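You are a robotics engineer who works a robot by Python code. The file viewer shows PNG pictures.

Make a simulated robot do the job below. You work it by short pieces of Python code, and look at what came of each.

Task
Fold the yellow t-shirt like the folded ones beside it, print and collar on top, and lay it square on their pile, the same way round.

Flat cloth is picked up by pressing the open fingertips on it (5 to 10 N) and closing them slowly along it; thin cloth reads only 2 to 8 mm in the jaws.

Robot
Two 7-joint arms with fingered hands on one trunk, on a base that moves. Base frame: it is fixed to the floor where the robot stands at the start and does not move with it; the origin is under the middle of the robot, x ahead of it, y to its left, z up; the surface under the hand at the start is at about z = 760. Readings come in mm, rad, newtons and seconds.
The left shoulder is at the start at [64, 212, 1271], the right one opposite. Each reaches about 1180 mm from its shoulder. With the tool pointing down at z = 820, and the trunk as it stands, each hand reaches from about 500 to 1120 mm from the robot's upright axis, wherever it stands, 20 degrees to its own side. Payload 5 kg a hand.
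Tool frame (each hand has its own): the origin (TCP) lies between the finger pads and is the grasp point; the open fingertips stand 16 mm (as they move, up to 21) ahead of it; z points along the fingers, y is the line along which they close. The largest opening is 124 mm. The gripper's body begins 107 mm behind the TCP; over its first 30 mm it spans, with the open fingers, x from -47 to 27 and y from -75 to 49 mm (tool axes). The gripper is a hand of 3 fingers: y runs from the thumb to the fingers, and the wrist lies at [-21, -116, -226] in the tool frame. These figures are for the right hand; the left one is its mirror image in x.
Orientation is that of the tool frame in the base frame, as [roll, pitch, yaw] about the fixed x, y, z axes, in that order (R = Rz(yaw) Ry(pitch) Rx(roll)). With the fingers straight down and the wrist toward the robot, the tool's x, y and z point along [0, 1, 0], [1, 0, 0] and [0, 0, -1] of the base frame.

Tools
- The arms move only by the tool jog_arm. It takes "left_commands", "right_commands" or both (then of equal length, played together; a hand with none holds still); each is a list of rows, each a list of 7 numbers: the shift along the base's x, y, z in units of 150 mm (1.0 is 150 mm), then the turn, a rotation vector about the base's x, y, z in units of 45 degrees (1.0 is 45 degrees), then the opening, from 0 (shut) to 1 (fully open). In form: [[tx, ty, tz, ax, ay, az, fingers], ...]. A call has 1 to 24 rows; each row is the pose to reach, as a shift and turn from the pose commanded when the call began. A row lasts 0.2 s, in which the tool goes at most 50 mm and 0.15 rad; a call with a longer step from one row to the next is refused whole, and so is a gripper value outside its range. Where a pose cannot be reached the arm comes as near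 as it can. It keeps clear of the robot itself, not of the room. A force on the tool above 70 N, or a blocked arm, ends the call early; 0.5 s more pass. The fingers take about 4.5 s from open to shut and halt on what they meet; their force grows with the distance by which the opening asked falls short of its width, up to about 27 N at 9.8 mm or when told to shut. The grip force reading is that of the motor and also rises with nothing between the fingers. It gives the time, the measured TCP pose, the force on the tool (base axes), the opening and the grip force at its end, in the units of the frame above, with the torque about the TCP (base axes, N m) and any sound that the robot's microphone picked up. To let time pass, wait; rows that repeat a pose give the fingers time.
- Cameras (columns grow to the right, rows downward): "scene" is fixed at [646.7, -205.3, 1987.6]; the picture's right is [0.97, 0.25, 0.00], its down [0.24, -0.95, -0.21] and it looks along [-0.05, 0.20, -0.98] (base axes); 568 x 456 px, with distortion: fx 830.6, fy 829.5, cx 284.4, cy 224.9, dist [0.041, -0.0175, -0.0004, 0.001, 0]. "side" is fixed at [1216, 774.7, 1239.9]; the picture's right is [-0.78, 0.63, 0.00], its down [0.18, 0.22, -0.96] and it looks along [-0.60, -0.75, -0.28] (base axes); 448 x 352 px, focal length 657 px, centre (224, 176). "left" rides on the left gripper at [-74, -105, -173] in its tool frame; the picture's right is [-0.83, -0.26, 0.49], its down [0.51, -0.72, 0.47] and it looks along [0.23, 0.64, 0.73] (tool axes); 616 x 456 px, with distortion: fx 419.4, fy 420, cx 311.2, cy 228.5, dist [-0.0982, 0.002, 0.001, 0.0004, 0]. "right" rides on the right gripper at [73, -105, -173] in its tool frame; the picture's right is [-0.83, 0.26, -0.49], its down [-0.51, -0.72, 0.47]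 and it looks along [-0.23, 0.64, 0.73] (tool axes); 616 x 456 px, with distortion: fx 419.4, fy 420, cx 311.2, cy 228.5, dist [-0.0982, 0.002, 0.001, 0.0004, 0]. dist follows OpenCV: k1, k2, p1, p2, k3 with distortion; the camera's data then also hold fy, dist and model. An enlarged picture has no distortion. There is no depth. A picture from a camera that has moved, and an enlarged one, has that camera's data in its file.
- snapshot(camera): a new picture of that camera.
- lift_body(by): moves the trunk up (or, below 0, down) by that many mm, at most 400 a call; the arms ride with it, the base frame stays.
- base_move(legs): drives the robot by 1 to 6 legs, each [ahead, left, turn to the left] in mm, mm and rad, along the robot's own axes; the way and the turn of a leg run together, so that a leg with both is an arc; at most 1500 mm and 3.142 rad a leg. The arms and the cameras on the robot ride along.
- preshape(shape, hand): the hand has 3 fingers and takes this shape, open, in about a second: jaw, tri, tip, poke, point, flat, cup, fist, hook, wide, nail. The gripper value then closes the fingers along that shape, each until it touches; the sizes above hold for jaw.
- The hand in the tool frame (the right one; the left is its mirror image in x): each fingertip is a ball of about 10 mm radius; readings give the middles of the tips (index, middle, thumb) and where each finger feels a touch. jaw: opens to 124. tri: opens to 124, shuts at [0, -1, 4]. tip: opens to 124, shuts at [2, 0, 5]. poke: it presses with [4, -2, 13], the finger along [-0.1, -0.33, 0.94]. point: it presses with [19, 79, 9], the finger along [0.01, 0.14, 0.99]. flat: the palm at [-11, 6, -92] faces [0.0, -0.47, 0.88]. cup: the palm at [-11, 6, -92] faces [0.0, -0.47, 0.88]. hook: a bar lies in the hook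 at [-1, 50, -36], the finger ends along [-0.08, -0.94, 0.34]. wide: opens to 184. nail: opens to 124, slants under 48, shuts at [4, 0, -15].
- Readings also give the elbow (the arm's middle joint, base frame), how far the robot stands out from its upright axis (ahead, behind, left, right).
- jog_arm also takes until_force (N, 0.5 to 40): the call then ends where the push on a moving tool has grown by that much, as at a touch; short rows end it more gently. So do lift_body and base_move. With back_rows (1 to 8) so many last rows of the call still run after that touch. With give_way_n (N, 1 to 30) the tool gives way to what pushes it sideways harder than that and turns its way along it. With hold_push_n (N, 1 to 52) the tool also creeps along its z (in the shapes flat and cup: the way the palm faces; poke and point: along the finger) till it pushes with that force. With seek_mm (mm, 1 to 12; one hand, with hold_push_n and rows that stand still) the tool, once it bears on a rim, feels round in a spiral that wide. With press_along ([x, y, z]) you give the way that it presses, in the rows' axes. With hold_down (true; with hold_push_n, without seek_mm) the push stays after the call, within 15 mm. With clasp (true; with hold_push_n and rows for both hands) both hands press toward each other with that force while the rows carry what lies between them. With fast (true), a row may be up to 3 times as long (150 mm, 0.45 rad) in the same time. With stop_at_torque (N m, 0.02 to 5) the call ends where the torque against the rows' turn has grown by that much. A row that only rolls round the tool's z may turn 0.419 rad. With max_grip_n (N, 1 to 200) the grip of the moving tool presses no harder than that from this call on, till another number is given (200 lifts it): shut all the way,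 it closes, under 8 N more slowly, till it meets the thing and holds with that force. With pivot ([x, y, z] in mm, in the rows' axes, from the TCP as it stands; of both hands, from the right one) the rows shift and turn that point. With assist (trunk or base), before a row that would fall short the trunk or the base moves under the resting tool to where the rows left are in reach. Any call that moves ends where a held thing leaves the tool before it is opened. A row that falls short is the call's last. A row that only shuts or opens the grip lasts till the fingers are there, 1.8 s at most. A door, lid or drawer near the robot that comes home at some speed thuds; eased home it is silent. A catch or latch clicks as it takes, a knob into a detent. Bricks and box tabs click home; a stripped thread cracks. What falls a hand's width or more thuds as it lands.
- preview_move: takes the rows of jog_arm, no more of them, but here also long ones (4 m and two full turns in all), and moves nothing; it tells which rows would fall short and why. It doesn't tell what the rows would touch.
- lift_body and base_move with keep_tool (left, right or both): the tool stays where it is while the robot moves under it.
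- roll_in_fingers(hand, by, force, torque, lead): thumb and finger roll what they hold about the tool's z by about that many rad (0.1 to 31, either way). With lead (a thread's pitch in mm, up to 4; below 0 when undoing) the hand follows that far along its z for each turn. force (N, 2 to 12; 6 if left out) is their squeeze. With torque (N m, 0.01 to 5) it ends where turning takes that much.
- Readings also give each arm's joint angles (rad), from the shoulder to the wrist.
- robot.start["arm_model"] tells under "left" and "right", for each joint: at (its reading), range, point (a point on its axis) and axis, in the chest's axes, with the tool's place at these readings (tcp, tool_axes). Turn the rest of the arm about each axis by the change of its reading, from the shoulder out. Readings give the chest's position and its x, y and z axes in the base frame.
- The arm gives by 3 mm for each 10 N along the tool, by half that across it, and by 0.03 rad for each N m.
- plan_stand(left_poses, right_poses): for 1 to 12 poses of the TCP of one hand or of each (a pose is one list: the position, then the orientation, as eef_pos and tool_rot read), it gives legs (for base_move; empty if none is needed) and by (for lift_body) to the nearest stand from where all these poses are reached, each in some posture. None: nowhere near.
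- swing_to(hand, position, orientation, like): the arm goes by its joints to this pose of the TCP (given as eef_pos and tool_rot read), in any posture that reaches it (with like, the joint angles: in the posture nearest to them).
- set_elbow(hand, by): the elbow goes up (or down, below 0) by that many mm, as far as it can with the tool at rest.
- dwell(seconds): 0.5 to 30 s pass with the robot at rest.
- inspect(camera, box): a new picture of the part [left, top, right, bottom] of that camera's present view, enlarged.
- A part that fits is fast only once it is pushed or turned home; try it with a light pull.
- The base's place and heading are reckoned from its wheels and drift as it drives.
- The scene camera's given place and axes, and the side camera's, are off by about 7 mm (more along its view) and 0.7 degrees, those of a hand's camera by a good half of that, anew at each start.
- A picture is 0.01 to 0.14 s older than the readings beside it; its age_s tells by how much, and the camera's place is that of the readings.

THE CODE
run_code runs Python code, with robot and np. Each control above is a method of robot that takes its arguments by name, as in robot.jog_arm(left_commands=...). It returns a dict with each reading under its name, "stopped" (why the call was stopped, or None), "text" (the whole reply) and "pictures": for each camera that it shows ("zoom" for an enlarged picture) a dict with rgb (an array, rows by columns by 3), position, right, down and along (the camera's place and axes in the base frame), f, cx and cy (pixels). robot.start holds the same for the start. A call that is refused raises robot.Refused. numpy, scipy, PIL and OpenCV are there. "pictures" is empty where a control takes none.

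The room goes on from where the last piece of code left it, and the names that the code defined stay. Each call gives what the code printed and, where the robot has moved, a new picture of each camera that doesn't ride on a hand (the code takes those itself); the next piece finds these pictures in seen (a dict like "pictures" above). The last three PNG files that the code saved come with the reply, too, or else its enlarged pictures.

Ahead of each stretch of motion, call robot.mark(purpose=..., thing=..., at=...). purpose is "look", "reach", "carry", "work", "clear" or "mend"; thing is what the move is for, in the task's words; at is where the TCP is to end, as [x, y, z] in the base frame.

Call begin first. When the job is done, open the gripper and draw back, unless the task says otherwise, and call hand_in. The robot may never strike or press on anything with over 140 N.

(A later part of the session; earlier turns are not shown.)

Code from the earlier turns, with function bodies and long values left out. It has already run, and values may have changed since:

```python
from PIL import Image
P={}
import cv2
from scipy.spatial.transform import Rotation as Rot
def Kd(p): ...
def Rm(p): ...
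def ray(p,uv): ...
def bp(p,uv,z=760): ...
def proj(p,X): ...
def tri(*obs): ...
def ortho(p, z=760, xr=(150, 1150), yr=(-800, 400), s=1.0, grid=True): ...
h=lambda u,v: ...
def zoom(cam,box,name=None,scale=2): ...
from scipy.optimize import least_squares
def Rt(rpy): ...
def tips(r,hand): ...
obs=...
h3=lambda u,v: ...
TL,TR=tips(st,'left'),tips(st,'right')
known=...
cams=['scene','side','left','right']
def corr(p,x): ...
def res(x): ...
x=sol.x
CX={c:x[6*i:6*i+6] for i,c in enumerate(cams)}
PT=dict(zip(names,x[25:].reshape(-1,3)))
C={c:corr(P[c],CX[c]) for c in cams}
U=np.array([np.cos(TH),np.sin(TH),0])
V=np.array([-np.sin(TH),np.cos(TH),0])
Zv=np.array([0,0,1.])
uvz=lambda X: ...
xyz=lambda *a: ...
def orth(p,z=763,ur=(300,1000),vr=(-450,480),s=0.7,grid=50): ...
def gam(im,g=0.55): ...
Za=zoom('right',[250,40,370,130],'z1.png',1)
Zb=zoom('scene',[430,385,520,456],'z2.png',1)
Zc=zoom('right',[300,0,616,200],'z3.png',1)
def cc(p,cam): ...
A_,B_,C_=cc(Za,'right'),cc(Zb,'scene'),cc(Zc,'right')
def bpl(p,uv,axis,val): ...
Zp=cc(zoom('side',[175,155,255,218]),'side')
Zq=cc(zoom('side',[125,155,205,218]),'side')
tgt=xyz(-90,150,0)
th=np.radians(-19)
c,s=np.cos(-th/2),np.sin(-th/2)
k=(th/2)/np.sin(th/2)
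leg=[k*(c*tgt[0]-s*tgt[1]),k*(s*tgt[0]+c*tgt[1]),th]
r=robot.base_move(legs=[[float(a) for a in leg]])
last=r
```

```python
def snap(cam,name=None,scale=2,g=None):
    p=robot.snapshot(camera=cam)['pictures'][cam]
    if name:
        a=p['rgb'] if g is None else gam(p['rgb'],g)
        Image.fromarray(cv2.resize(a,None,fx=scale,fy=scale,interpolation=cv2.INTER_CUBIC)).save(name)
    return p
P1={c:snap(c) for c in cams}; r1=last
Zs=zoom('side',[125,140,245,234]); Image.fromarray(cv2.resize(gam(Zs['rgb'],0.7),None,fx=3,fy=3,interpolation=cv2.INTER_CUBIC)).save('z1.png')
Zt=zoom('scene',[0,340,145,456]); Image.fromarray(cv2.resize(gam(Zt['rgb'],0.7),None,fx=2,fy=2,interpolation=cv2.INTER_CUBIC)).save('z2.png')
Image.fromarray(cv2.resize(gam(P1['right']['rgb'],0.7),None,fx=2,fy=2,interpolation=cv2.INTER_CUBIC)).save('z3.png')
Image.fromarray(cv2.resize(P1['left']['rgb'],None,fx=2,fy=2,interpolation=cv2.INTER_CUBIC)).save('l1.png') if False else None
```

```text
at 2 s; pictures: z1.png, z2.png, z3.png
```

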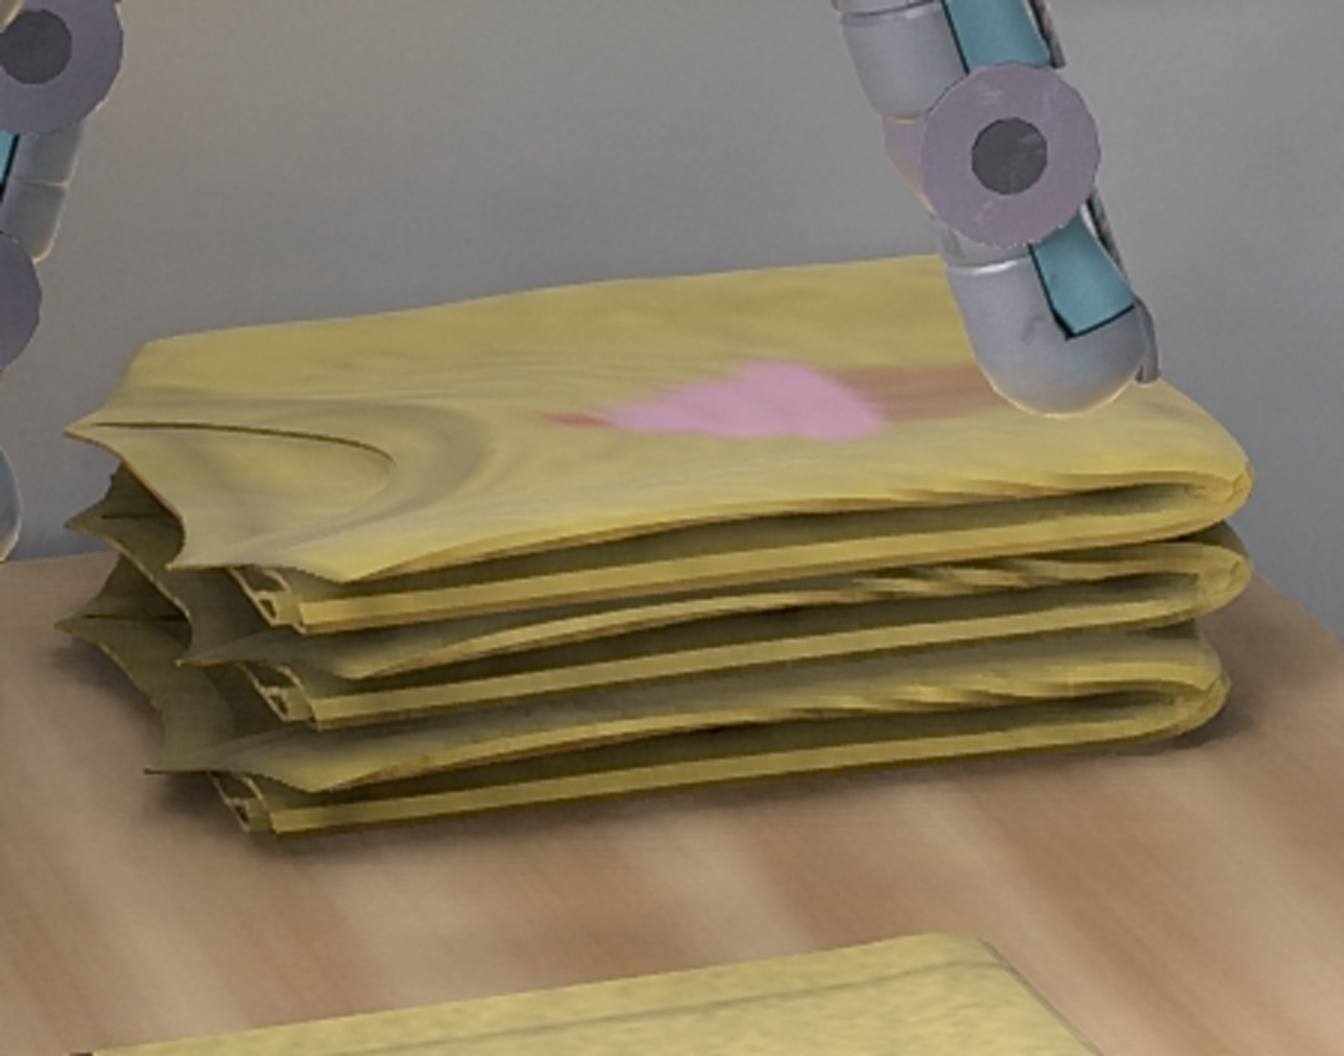

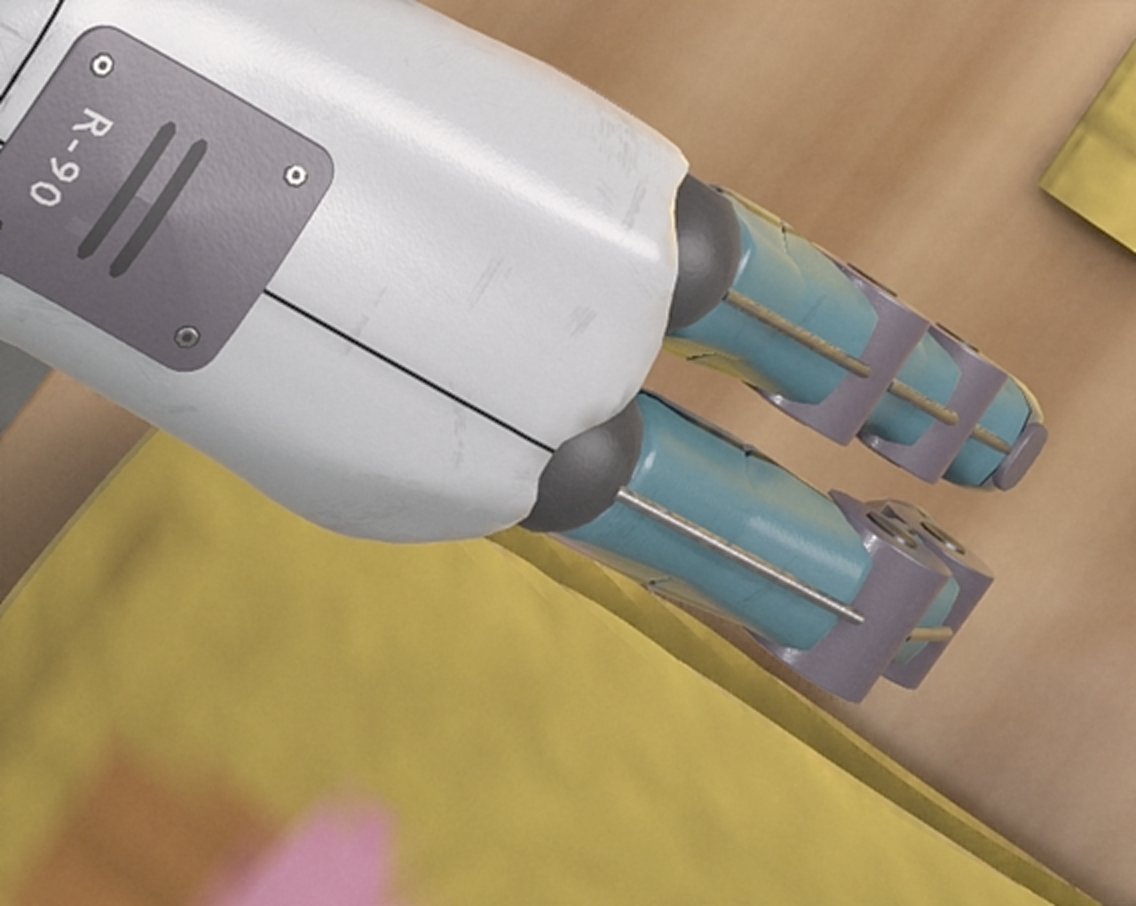

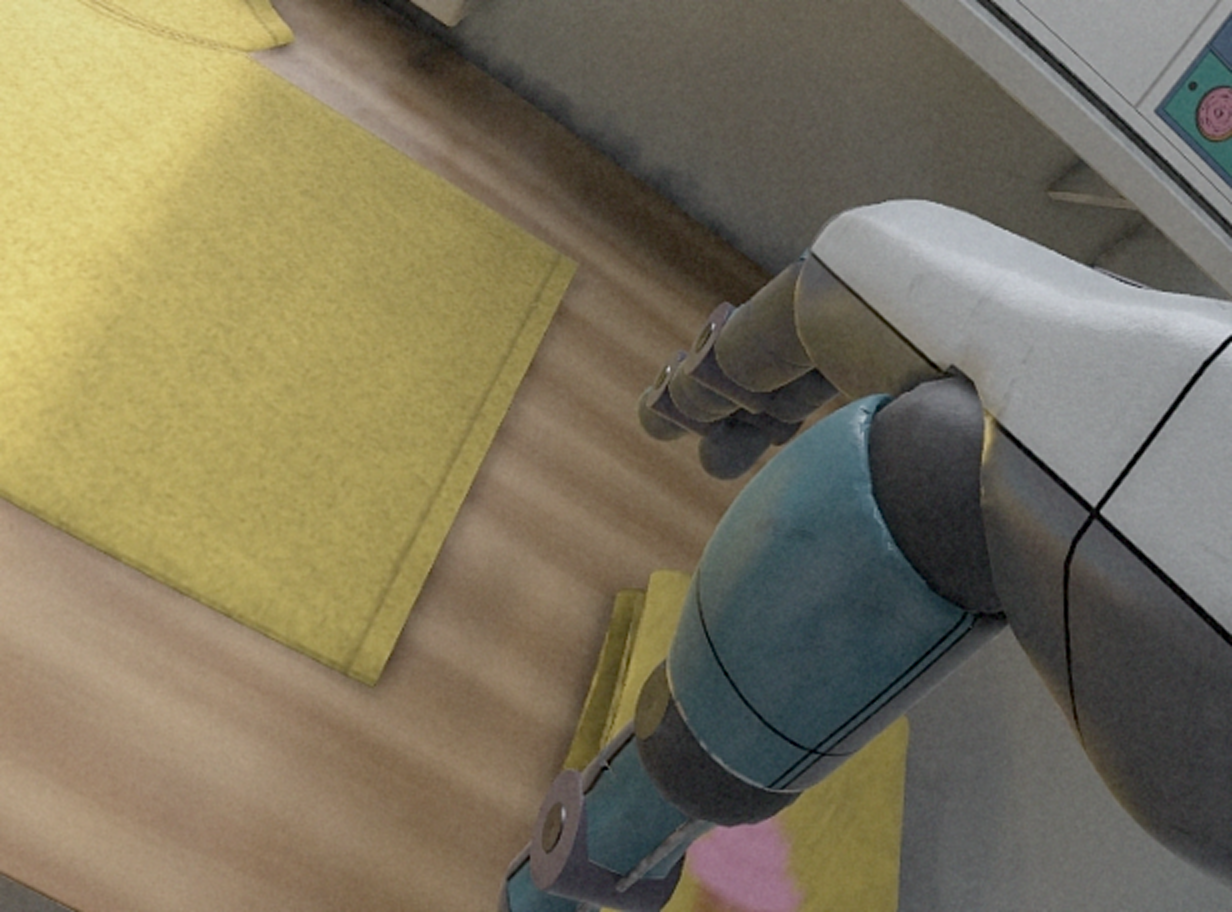

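```python
def overlay(p,pts,name,scale=2,g=None):
    a=p['rgb'] if g is None else gam(p['rgb'],g)
    im=cv2.resize(a,None,fx=scale,fy=scale,interpolation=cv2.INTER_CUBIC)
    for uv in proj(p,pts):
        if uv[0]>-100: cv2.circle(im,(int(round((uv[0]+.5)*scale-.5)),int(round((uv[1]+.5)*scale-.5))),3,(255,0,0),-1)
    Image.fromarray(im).save(name)
allp=np.array(list(PT.values()))
tp=np.vstack([tips(r1,'left'),tips(r1,'right')])
overlay(cc(P1['left'],'left'),np.vstack([allp,tp]),'a1.png')
overlay(cc(P1['right'],'right'),np.vstack([allp,tp]),'a2.png',g=0.7)
overlay(cc(P1['scene'],'scene'),np.vstack([allp,tp]),'a3.png',scale=3)
```

```text
at 2 s; pictures: a1.png, a2.png, a3.png
```

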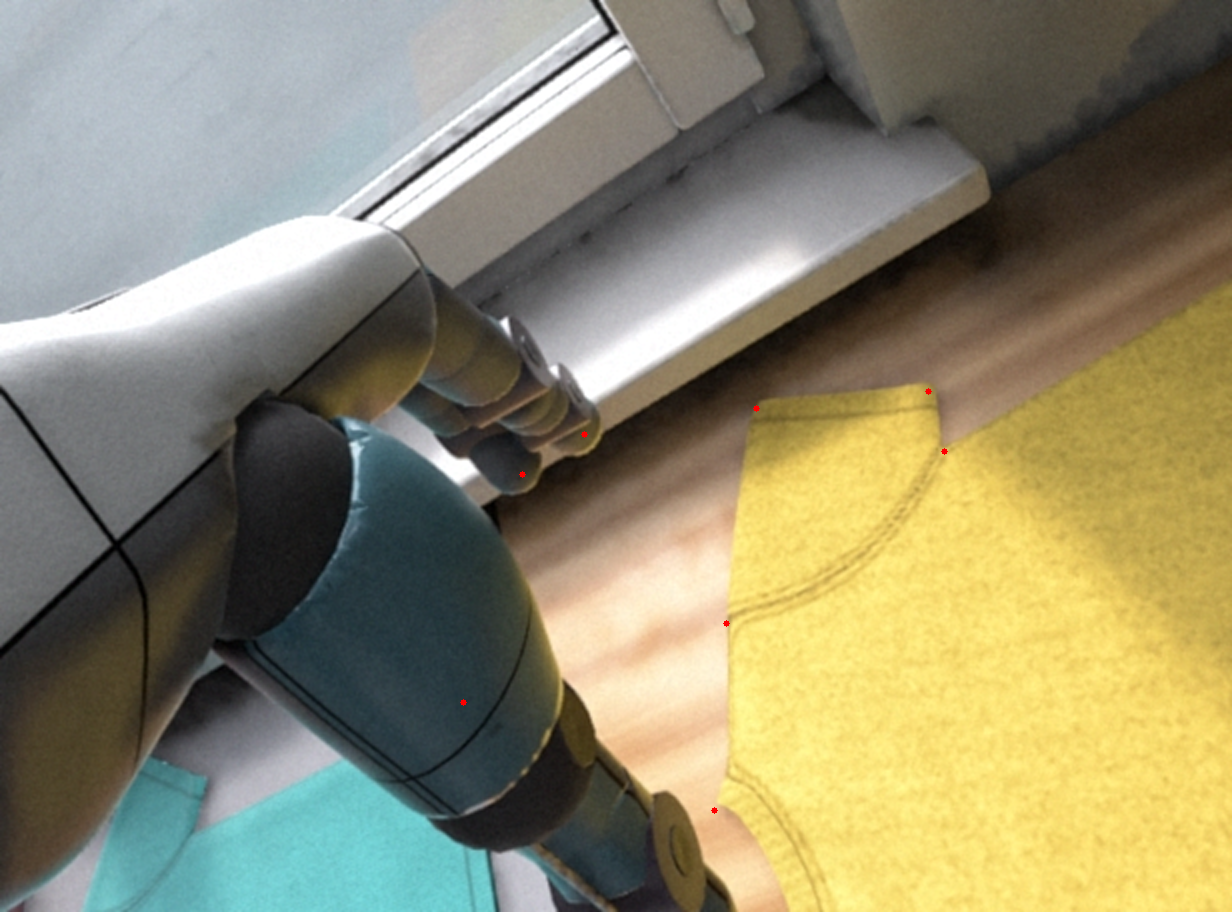

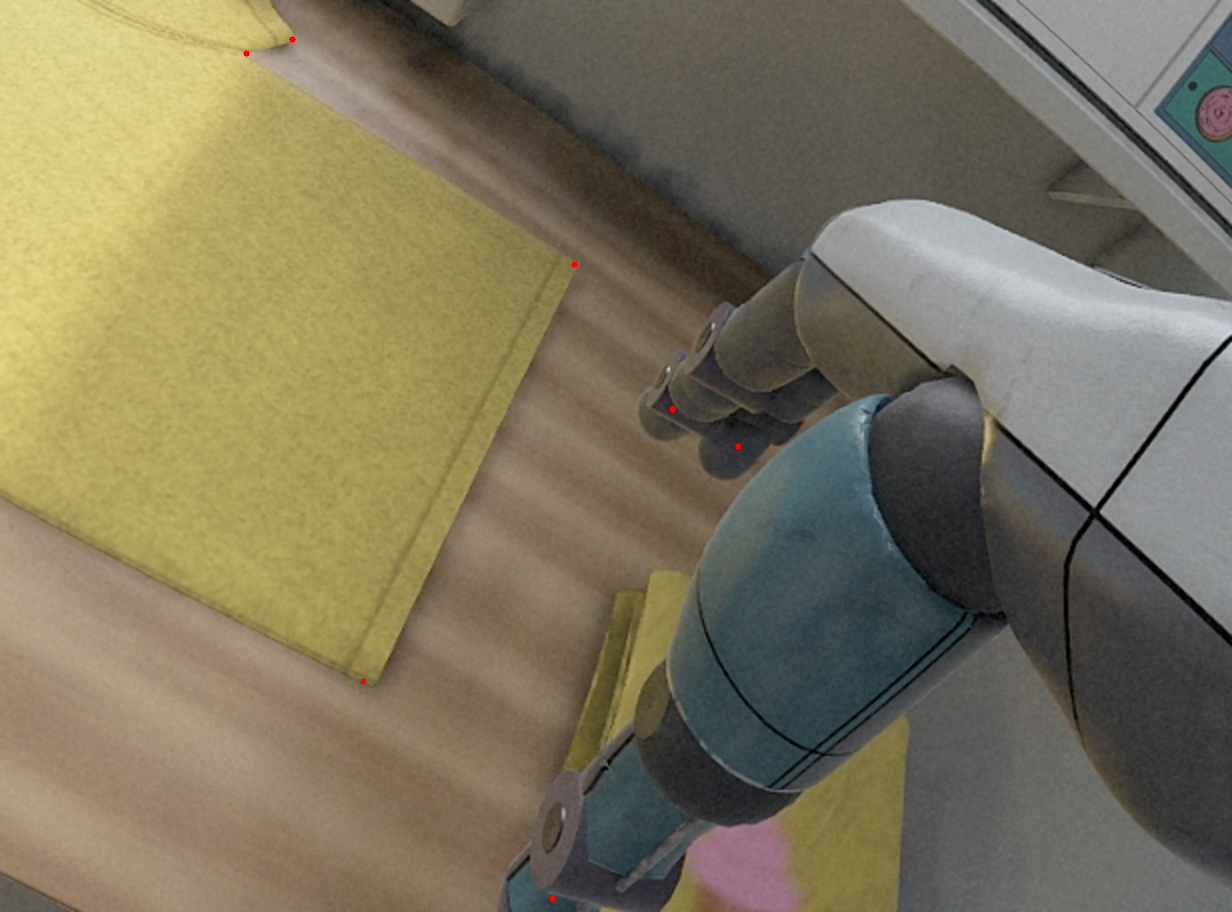

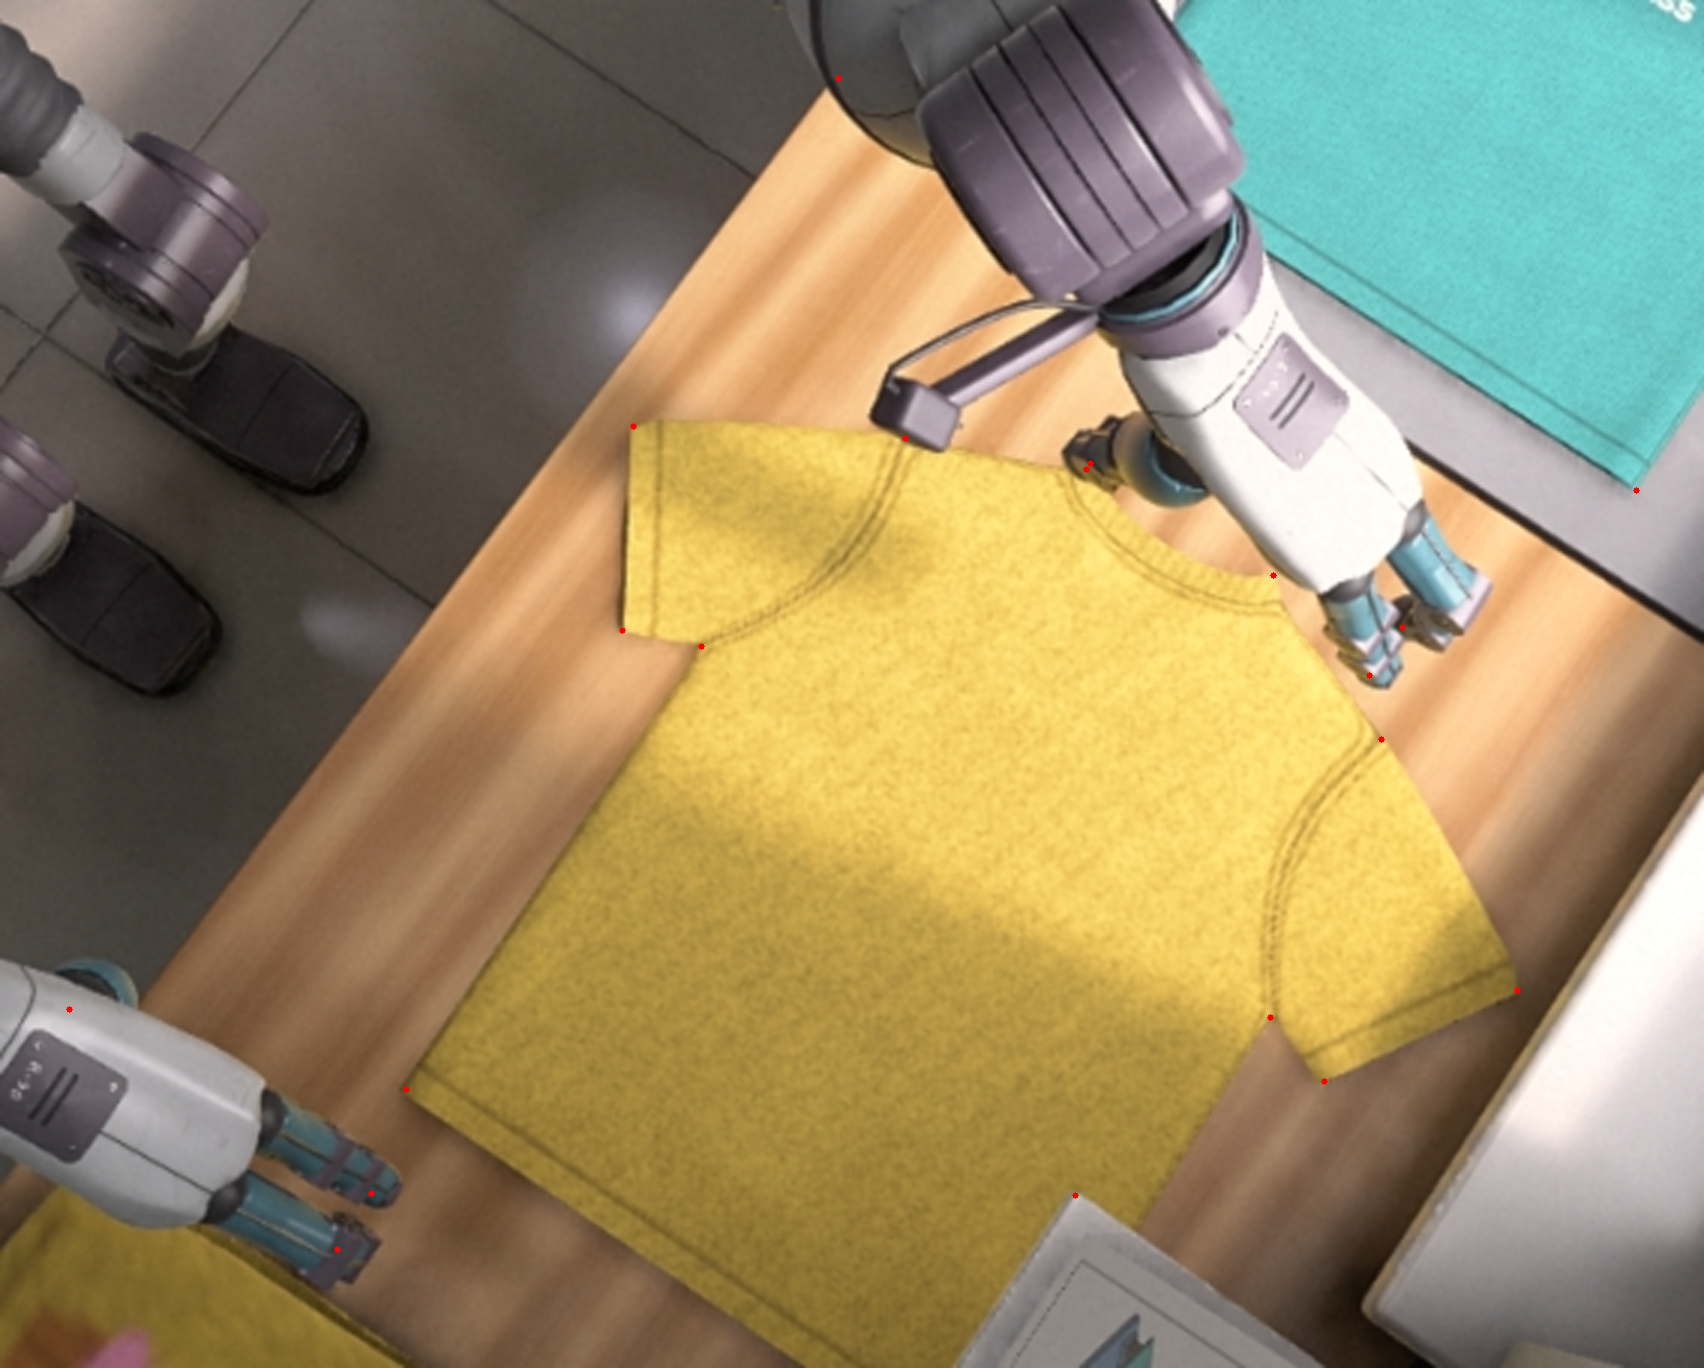

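```python
pics={'scene':(P['scene'],'scene',None),'side':(P['side'],'side',None),'left':(P['left'],'left',0),'right':(P['right'],'right',1),
      'left1':(P1['left'],'left',2),'right1':(P1['right'],'right',3),'Zs':(Zs,'side',None),'Zt':(Zt,'scene',None)}
obs2={k:dict(v) for k,v in obs.items()}
for n,uv in dict(fhem=(578,266),nhem=(375,685),fpit=(249,53),fsb=(293,41)).items(): obs2[n]['right1']=h(*uv)
for n,uv in dict(fst=(759,402),fsb=(935,384),fpit=(944,450),fsh=(729,620),fcol=(720,806)).items(): obs2[n]['left1']=h(*uv)
obs2['nhem']['Zt']=h(1038,187); obs2['nhem']['Zs']=h3(968,934)
obs2['pLsh']={'Zs':h3(343,581),'right1':h(655,573)}
obs2['pRsh']={'Zs':h3(145,343),'right1':h(905,716)}
obs2['pfrost']={'Zs':h3(860,437),'Zt':h(368,803)}
free=('shelf','teal','pLsh','pRsh','pfrost')
kn=[(c,X,uv,s,None if True else 0) for c,X,uv,s in known]
TL1,TR1=tips(r1,'left'),tips(r1,'right')
kn=[('scene',TL[2],h3(1175,328),2,0),('scene',TL[0],h3(1505,428),2,0),('scene',TR[0],h3(757,1238),2,1),
    ('side',TL[2],h3(714,550),1.5,0),('side',TL[1],h3(451,636),1.5,0),('side',TL[0],h3(421,617),2,0),('side',TR[0],h3(380,411),1,1),('side',TR[1],h3(357,408),1,1),('side',TR[2],h3(562,379),1,1),
    ('Zs',TL1[2],h3(1058,330),4,2),('Zt',TR1[0],h(985,435),6,3),
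    ('left',TL[0],h(577,431),2,0),('left',TL[1],h(516,468),2,0),('right',TR[0],h(664,414),2,1),('right',TR[1],h(726,452),2,1)]
names2=list(obs2)
def mk(x):
    Cc={}
    for k,(p,cam,a) in pics.items():
        i=cams.index(cam); q=corr(p,x[6*i:6*i+6])
        if a is not None: q['position']=q['position']+x[25+3*a:28+3*a]
        Cc[k]=q
    return Cc
def res2(x):
    Cc=mk(x); zt=x[24]; X=x[37:].reshape(-1,3); r=[]
    for i,c in enumerate(cams):
        k=1 if i<2 else 0.65
        r+=list(x[6*i:6*i+3]/(np.array([5,5,8])*k)); r+=list(x[6*i+3:6*i+6]/(0.009*k))
    r+=list(x[25:31]/2.5); r+=list((x[31:37]-x[25:31])/np.array([3,3,1,3,3,1])); r+=list(((x[31:34]-x[25:28])-(x[34:37]-x[28:31]))/1.5)
    for n,Xi in zip(names2,X):
        for c,uv in obs2[n].items(): r+=list((proj(Cc[c],Xi)[0]-uv)/(3 if c in('Zs','Zt') else 1.0))
        if n=='tcorner': r.append((Xi[2]-zt)/1)
        elif n not in free: r.append((Xi[2]-zt-3)/1.5)
    for c,Xk,uv,s,a in kn: r+=list((proj(Cc[c],Xk+x[25+3*a:28+3*a])[0]-uv)/s)
    r.append((zt-760)/6)
    return np.array(r)
X0=np.array([tri(*[(cc(pics[c][0],pics[c][1]),uv) for c,uv in obs2[n].items()])[0] for n in names2])
x0=np.r_[x[:25],np.zeros(12),X0.ravel()]
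sol=least_squares(res2,x0,x_scale=np.r_[np.tile([5,5,5,.01,.01,.01],4),np.ones(len(x0)-24)],loss='soft_l1'); x2=sol.x
CX={c:x2[6*i:6*i+6] for i,c in enumerate(cams)}
for c in cams: print(c,CX[c][:3],np.degrees(CX[c][3:]).round(2))
print('zt',x2[24],'arm',uvz(x2[25:37].reshape(4,3)),'cost',sol.cost,np.abs(sol.fun).max())
PT=dict(zip(names2,x2[37:].reshape(-1,3)))
for n in names2: print(n,uvz(PT[n]))
Cc=mk(x2)
for z in (810,813,816):
    print(z,'Lcol',bpl(Cc['Zs'],h3(166,569),2,z),'Rcol',bpl(Cc['Zs'],h3(64,433),2,z),'cherry',bpl(Cc['Zs'],h3(575,420),2,z))
    print('  scene left edge',bpl(Cc['Zt'],h(460,541),2,z),bpl(Cc['Zt'],h(1060,903),2,z),'fold',bpl(Cc['Zt'],h(160,430),2,z-6),bpl(Cc['Zt'],h(0,606),2,z-6))
    print('  right edge',bpl(Cc['right1'],h(906,740),2,z),bpl(Cc['right1'],h(897,908),2,z))
```

```text
scene [-0.5  1.2  3.8] [0.9 0.  0.7]
side [ 0.9  1.8 -1.4] [-0.  -0.1 -0.1]
left [ 1.9 -1.8 -2.4] [-0.  -0.   0.1]
right [-0.3  1.6 -5.6] [ 0.8  0.5 -0.1]
zt 761.9090712137889 arm [[ 0.6 -0.3  2.1]
 [-0.5  0.2 -1.3]
 [ 0.2  2.5  2. ]
 [-0.8  2.8 -1.8]] cost 27.33155857592545 2.2648512540771972
nhem [481.6 -76.6 765.2]
nst [381.7 258.8 764.6]
nsb [438.  168.7 765.6]
npit [475.6 183.7 765.6]
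fst [900.4 265.1 764.6]
fsb [845.7 175.2 765.7]
fpit [808.4 188.3 764.6]
fhem [808.1 -71.  764.5]
ncol [584.7 372.4 764.8]
fcol [692.2 374.3 764.7]
nsh [499.8 330.8 765.5]
fsh [780.8 334.1 764.4]
tcorner [361.7 474.5 761.6]
teal [821.3 516.3 757.5]
shelf [ 752.8   51.8 1056.7]
pLsh [ 577.3 -171.4  817.5]
pRsh [ 575.8 -340.9  819.5]
pfrost [ 454.3 -224.2  817.4]
810 Lcol [ 601.3 -209.6  810. ] Rcol [ 599.6 -308.4  810. ] cherry [ 498.4 -280.5  810. ]
  scene left edge [ 439.2 -180.8  810. ] [ 563.2 -171.7  810. ] fold [ 382.1 -196.2  804. ] [ 377.2 -236.3  804. ]
  right edge [ 569.  -352.5  810. ] [ 477.7 -355.8  810. ]
813 Lcol [ 603.3 -200.2  813. ] Rcol [ 601.7 -298.3  813. ] cherry [ 501.2 -270.6  813. ]
  scene left edge [ 439.8 -180.3  813. ] [ 563.5 -171.3  813. ] fold [ 382.9 -195.6  807. ] [ 378.  -235.6  807. ]
  right edge [ 567.  -349.6  813. ] [ 476.6 -353.   813. ]
816 Lcol [ 605.4 -190.8  816. ] Rcol [ 603.8 -288.2  816. ] cherry [ 504.  -260.8  816. ]
  scene left edge [ 440.4 -179.8  816. ] [ 563.8 -170.8  816. ] fold [ 383.6 -195.1  810. ] [ 378.8 -235.   810. ]
  right edge [ 565.1 -346.8  816. ] [ 475.4 -350.1  816. ]
at 2 s; pictures: none, as the robot has not moved
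```

```python
from scipy.spatial.transform import Slerp
R0=np.array([V,U,-Zv]).T
def rv(ax,deg): return Rot.from_rotvec(np.array(ax,float)*np.radians(deg)).as_matrix()
def ori(yaw=0,lean=0,pitch=0,tiltV=0,tiltU=0):
    # lean: wrist toward tool +x ; pitch: + lowers the thumb ; tiltV: wrist toward robot ; tiltU: wrist toward -v
    return rv(U,tiltU)@rv(V,-tiltV)@rv(Zv,yaw)@R0@rv([0,1,0],-lean)@rv([1,0,0],-pitch)
def cur(r,hand): return np.array(r[hand+'_eef_pos'],float),Rt(r[hand+'_tool_rot'])
CMD={hd:[*cur(last,hd),1.0] for hd in('left','right')}
def rows_for(hand,poses):
    p0,Rc,_=CMD[hand]
    return [[*map(float,(p-p0)/150),*map(float,Rot.from_matrix(R@Rc.T).as_rotvec()/(np.pi/4)),float(np.clip(g,0,1))] for p,R,g in poses]
def seg(a,b,n,ease=False):
    sl=Slerp([0,1],Rot.from_matrix([a[1],b[1]])); out=[]
    for i in range(1,n+1):
        t=i/n
        if ease: t=0.5*t+0.5*(3*t*t-2*t**3)
        out.append((a[0]+(b[0]-a[0])*t,sl(t).as_matrix(),a[2]+(b[2]-a[2])*t))
    return out
def pose(u,v,z,R,w): return (xyz(u,v,z),R,w/124.)
HS={'right':[((-21,-116,-226),68),((-15,-85,-185),42),((-10,-50,-140),42),((-10,-5,-115),38),((-10,30,-100),30),((-10,-50,-90),28),((-3,35,-50),30),((0,-45,-45),20),((73,-105,-173),25)]}
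HS['left']=[((-a[0],a[1],a[2]),r_) for a,r_ in HS['right']]
boxes={'shelf':((753,-390,1041),(960,53,1400)),'sill':((908,95,802),(1100,900,827)),'wallR':((-600,-600,0),(1000,-380,2500)),'wallB':((948,-400,0),(1100,125,2500)),
       'table':((355,-380,700),(950,900,762)),'pile':((378,-350,760),(606,-170,819)),'brk':((835,-20,930),(950,50,1041))}
def dbox(q,b): return np.linalg.norm(np.maximum(np.maximum(np.array(b[0])-q,q-np.array(b[1])),0))
def clear(hand,poses):
    out={}
    for p,R,g in poses:
        for a,r_ in HS[hand]:
            q=uvz(p+R@np.array(a,float))
            for k,b in boxes.items(): out[k]=min(out.get(k,1e9),dbox(q,b)-r_)
    return {k:round(v) for k,v in out.items() if v<80}
def hh(pl,pr):
    return round(min(np.linalg.norm(a[0]+a[1]@np.array(s,float)-b[0]-b[1]@np.array(t,float))-r1_-r2_ for a,b in zip(pl,pr) for s,r1_ in HS['left'] for t,r2_ in HS['right']))
def show(r):
    print('t',r['t'],'stopped:',r['stopped'])
    for hd in('left','right'):
        p,R=cur(r,hd); e=np.degrees(np.linalg.norm(Rot.from_matrix(R@CMD[hd][1].T).as_rotvec()))
        print(hd,uvz(p),'err',uvz(p-CMD[hd][0]),round(e,1),'F',uvz(r[hd+'_wrist_force']),'w',r[hd+'_grip_width'],'gf',r[hd+'_grasp_force'],'elbow',uvz(r[hd+'_elbow']))
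        print('   tips',r[hd+'_fingertips'],'q',r[hd+'_joint angles'])
    known_={'t','stopped','text','pictures','chest axes','chest position','stands out','robot x, y, heading','trunk travel left (down, up)'}
    for k in r:
        if k not in known_ and not any(k.endswith(s) for s in('eef_pos','tool_rot','wrist_force','wrist_torque','grip_width','grasp_force','_shape','fingertips','joint angles','_elbow')): print('  ',k,':',r[k])
TIPLOG=[]
def go(left=None,right=None,quiet=False,**kw):
    global last
    a={}
    if left: a['left_commands']=rows_for('left',left)
    if right: a['right_commands']=rows_for('right',right)
    r=robot.jog_arm(**a,**kw); last=r
    for hd,ps in(('left',left),('right',right)):
        if ps:
            CMD[hd]=list(ps[-1])
            if r['stopped'] or 'hold_push_n' in kw:
                p,R=cur(r,hd); CMD[hd][0]=p
                if r['stopped']: CMD[hd][1]=R
            TIPLOG.append((hd,r[hd+'_grip_width'],r[hd+'_fingertips']))
    if not quiet: show(r)
    return r
def prev(left=None,right=None):
    a={}
    if left: a['left_commands']=rows_for('left',left)
    if right: a['right_commands']=rows_for('right',right)
    print(robot.preview_move(**a)['text'])
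def fl(a): return [float(round(b,1)) for b in a]
RL=ori(-90); RR=ori(60,20,3)
print('wrist R',uvz(RR@np.array([-21,-116,-226.])),'tips',uvz(np.array([[9,35,9],[-16,35,9],[0,-35,7.]])@RR.T))
hl=pose(846,243,825,RL,45); hr=pose(790,-35,812,RR,45)
pl=seg(CMD['left'],hl,16,True); pr=seg(CMD['right'],hr,16,True)
print(clear('left',pl),clear('right',pr),hh(pl,pr))
print(clear('right',[pose(792,-33,782,RR,45)]))
prev([hl,pose(846,243,782,RL,45),pose(720,243,880,ori(-90,tiltV=25),0),pose(613,243,800,ori(-90,tiltV=45),0)],[hr,pose(792,-33,782,RR,45),pose(730,-20,835,ori(60,20,3,tiltV=12),0),pose(674,-20,795,ori(60,20,3,tiltV=25),0)])
```

```text
wrist R [-111.8  -82.9  213.6] tips [[ 12.5  33.7  -9.8]
 [ 32.9  21.9  -1.3]
 [-14.7 -31.5  -8.3]]
{'sill': 46} {'shelf': 8, 'table': 70, 'brk': 28} 155
{'shelf': 18, 'table': 40, 'brk': 42}
left hand would fall short: row 2 (row 2: the arm is stretched; short by 22.0 mm and 0.0 rad; another posture of the arm reaches the last pose; with assist the robot looks for a place from which the rows are in reach)
left fingertips at the last pose, as now bent (base frame): [[632.0, -35.0, 791.0], [649.0, -41.0, 808.0], [683.0, 99.0, 799.0]]
right fingertips at the last pose, as now bent (base frame): [[678.0, -184.0, 804.0], [689.0, -200.0, 820.0], [583.0, -288.0, 776.0]]
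at 2 s; pictures: scene, side
```

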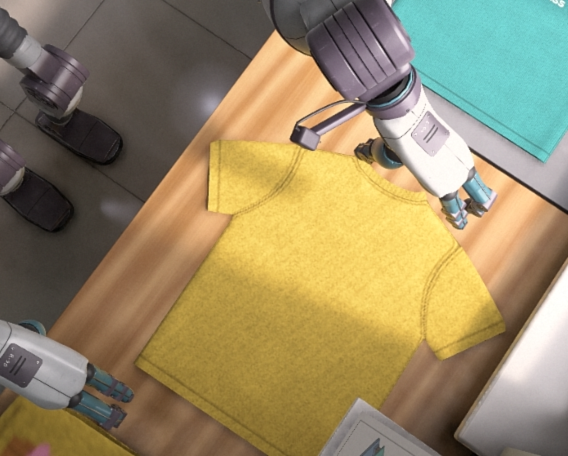

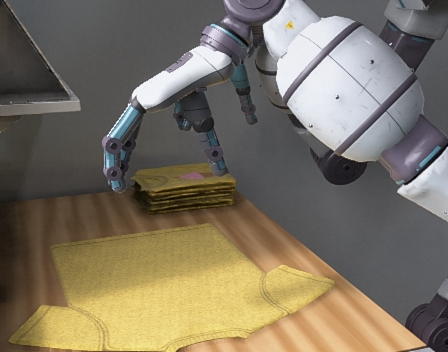

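```python
RL=ori(-90,-18,4); RR=ori(62,25,4)
hl=pose(852,243,806,RL,45); hr=pose(790,-35,803,RR,45)
def bez(a,m,b,n,ease=True,rt=1.0,gt=1.0):
    sl=Slerp([0,1],Rot.from_matrix([a[1],b[1]])); out=[]
    for i in range(1,n+1):
        t=i/n; s=0.5*t+0.5*(3*t*t-2*t**3) if ease else t
        out.append(((1-s)**2*a[0]+2*s*(1-s)*np.array(m)+s*s*b[0],sl(min(1,s/rt)).as_matrix(),a[2]+(b[2]-a[2])*min(1,t/gt)))
    return out
def steps(hand,ps):
    q=[CMD[hand]]+list(ps)
    return round(max(np.linalg.norm(b[0]-a[0]) for a,b in zip(q,q[1:])),1),round(max(Rot.from_matrix(b[1]@a[1].T).magnitude() for a,b in zip(q,q[1:])),3)
pl=bez(CMD['left'],xyz(790,250,880),hl,16); pr=bez(CMD['right'],xyz(620,-50,830),hr,16)
print(clear('left',pl),clear('right',pr),hh(pl,pr),steps('left',pl),steps('right',pr))
txt=robot.preview_move(left_commands=rows_for('left',pl+[pose(852,243,778,RL,45)]),right_commands=rows_for('right',pr+[pose(792,-33,778,RR,45)]))['text']; print(txt)
if 'every row is in reach' in txt and max(steps('left',pl)[1],steps('right',pr)[1])<0.149:
    robot.mark(purpose='reach',thing='yellow t-shirt: far sleeve and far hem corner',at=fl(hr[0]))
    go(pl,pr)
    print(last['chest position'])
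    Pl=snap('left','l.png'); Pr=snap('right','r.png',g=0.7)
```

```text
{'sill': 45, 'table': 64} {'shelf': 27, 'table': 59, 'brk': 41} 156 (np.float64(21.6), 0.126) (np.float64(30.2), 0.091)
every row is in reach
left fingertips at the last pose, as now bent (base frame): [[853.0, -111.0, 776.0], [876.0, -119.0, 783.0], [910.0, 20.0, 772.0]]
right fingertips at the last pose, as now bent (base frame): [[784.0, -233.0, 776.0], [801.0, -250.0, 785.0], [688.0, -339.0, 772.0]]
t 5.9 stopped: None
left [851.5 243.9 806.6] err [-0.5  0.9  0.6] 0.2 F [0.1 0.1 0.3] w 44.2 gf 0.1 elbow [ 370.8  465.1 1021.8]
   tips [[-7.8, 29.1, 3.9], [15.1, 30.2, 3.9], [0.1, -31.4, 2.4]] q [1.372, 0.269, -0.625, 0.855, 1.306, -1.216, -1.536]
right [789.5 -34.2 803.3] err [-0.5  0.8  0.3] 0.2 F [-0.4  0.4  0. ] w 46.8 gf 1.6 elbow [ 251.3 -254.   927.2]
   tips [[7.2, 31.2, 5.0], [-15.1, 31.9, 4.0], [-0.2, -34.3, 3.4]] q [1.026, 0.438, -0.469, 1.443, 0.843, -1.033, -0.909]
   left joints allow a turn about the tool's z of : [0.698, -4.014]
   right joints allow a turn about the tool's z of : [4.363, -2.793]
[7.1, 152.3, 1279.7]
at 6 s; pictures: scene, side, l.png, r.png
```

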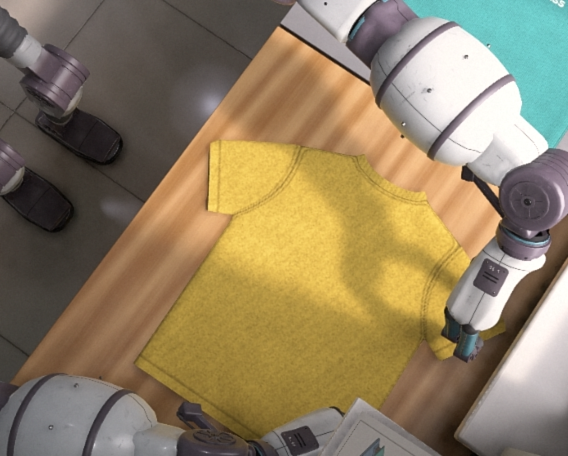

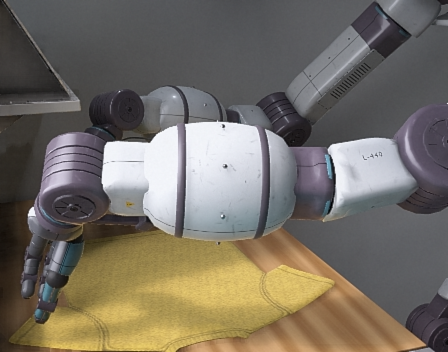

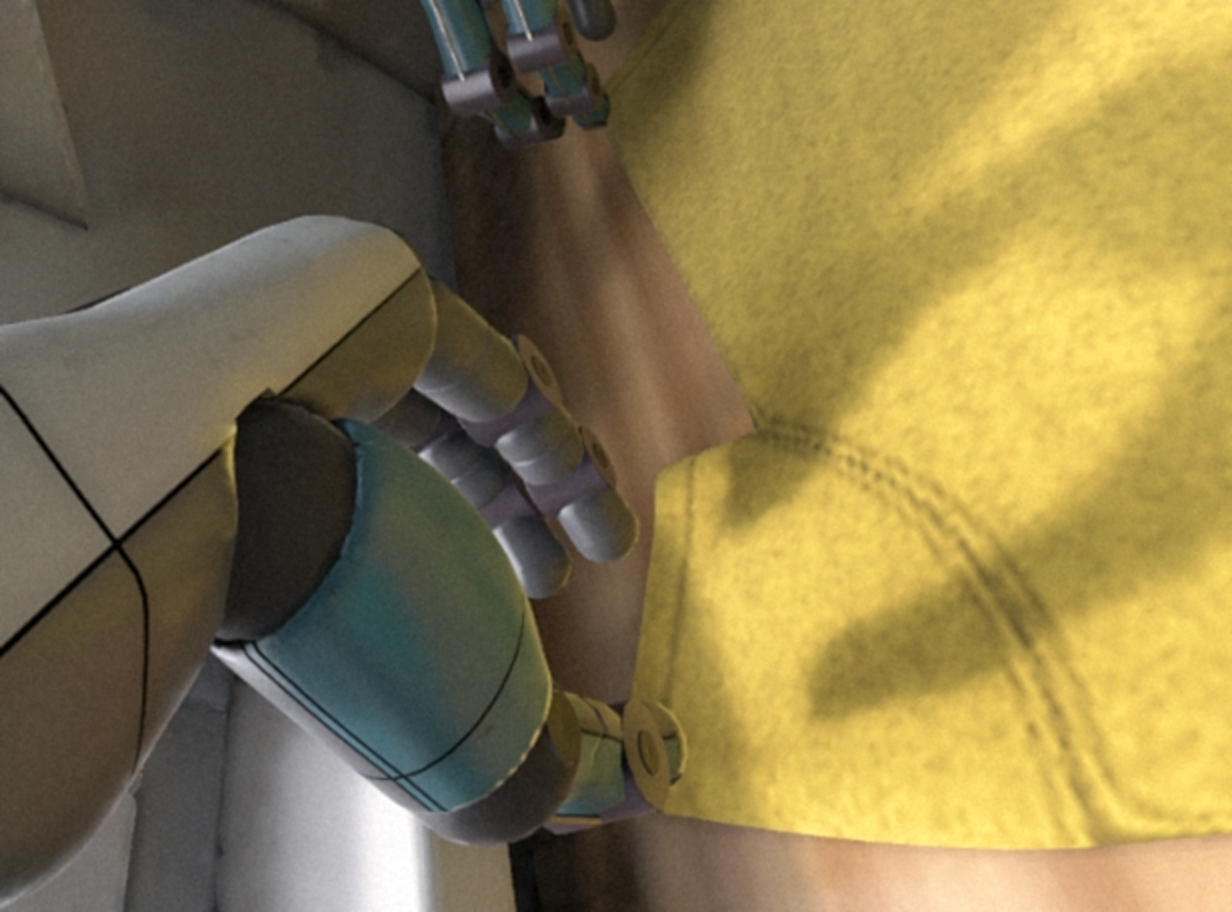

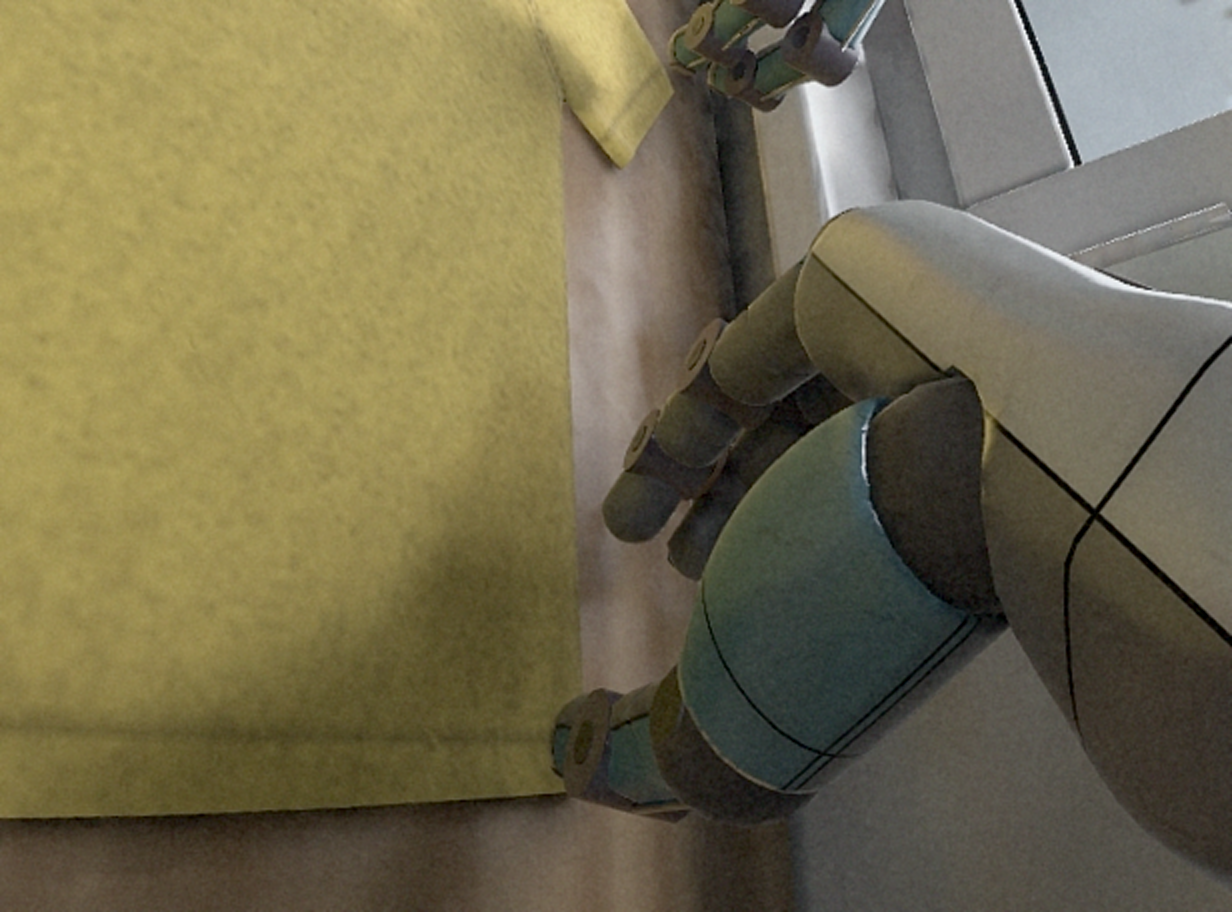

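```python
for hd,p,nm in(('left',Pl,'a1.png'),('right',Pr,'a2.png')):
    T=tips(last,hd); print(hd,uvz(T))
    Td=T.copy(); Td[:,2]=764
    overlay(cc(p,hd),np.vstack([T,Td,[PT[k] for k in('fhem','fpit','fsb','fst','fsh')]]),nm,g=0.8)
q=cc(Pr,'right'); print('hem corner',bpl(q,h(586,792),2,764),bpl(q,h(575,500),2,764),bpl(q,h(200,812),2,764))
q=cc(Pl,'left'); print('sleeve',bpl(q,h(656,472),2,764),bpl(q,h(754,429),2,764),bpl(q,h(800,832),2,764))
```

```text
left [[844.7 214.6 802.4]
 [866.5 213.5 809.5]
 [852.9 275.1 802.3]]
right [[799.5  -4.  797.6]
 [817.3 -12.7 808.1]
 [775.8 -65.5 798.2]]
hem corner [814.9 -79.1 764. ] [814.2  10.6 764. ] [697.1 -79.7 764. ]
sleeve [847.3 168.5 764. ] [807.3 185.6 764. ] [843.2 296.6 764. ]
at 6 s; pictures: a1.png, a2.png
```

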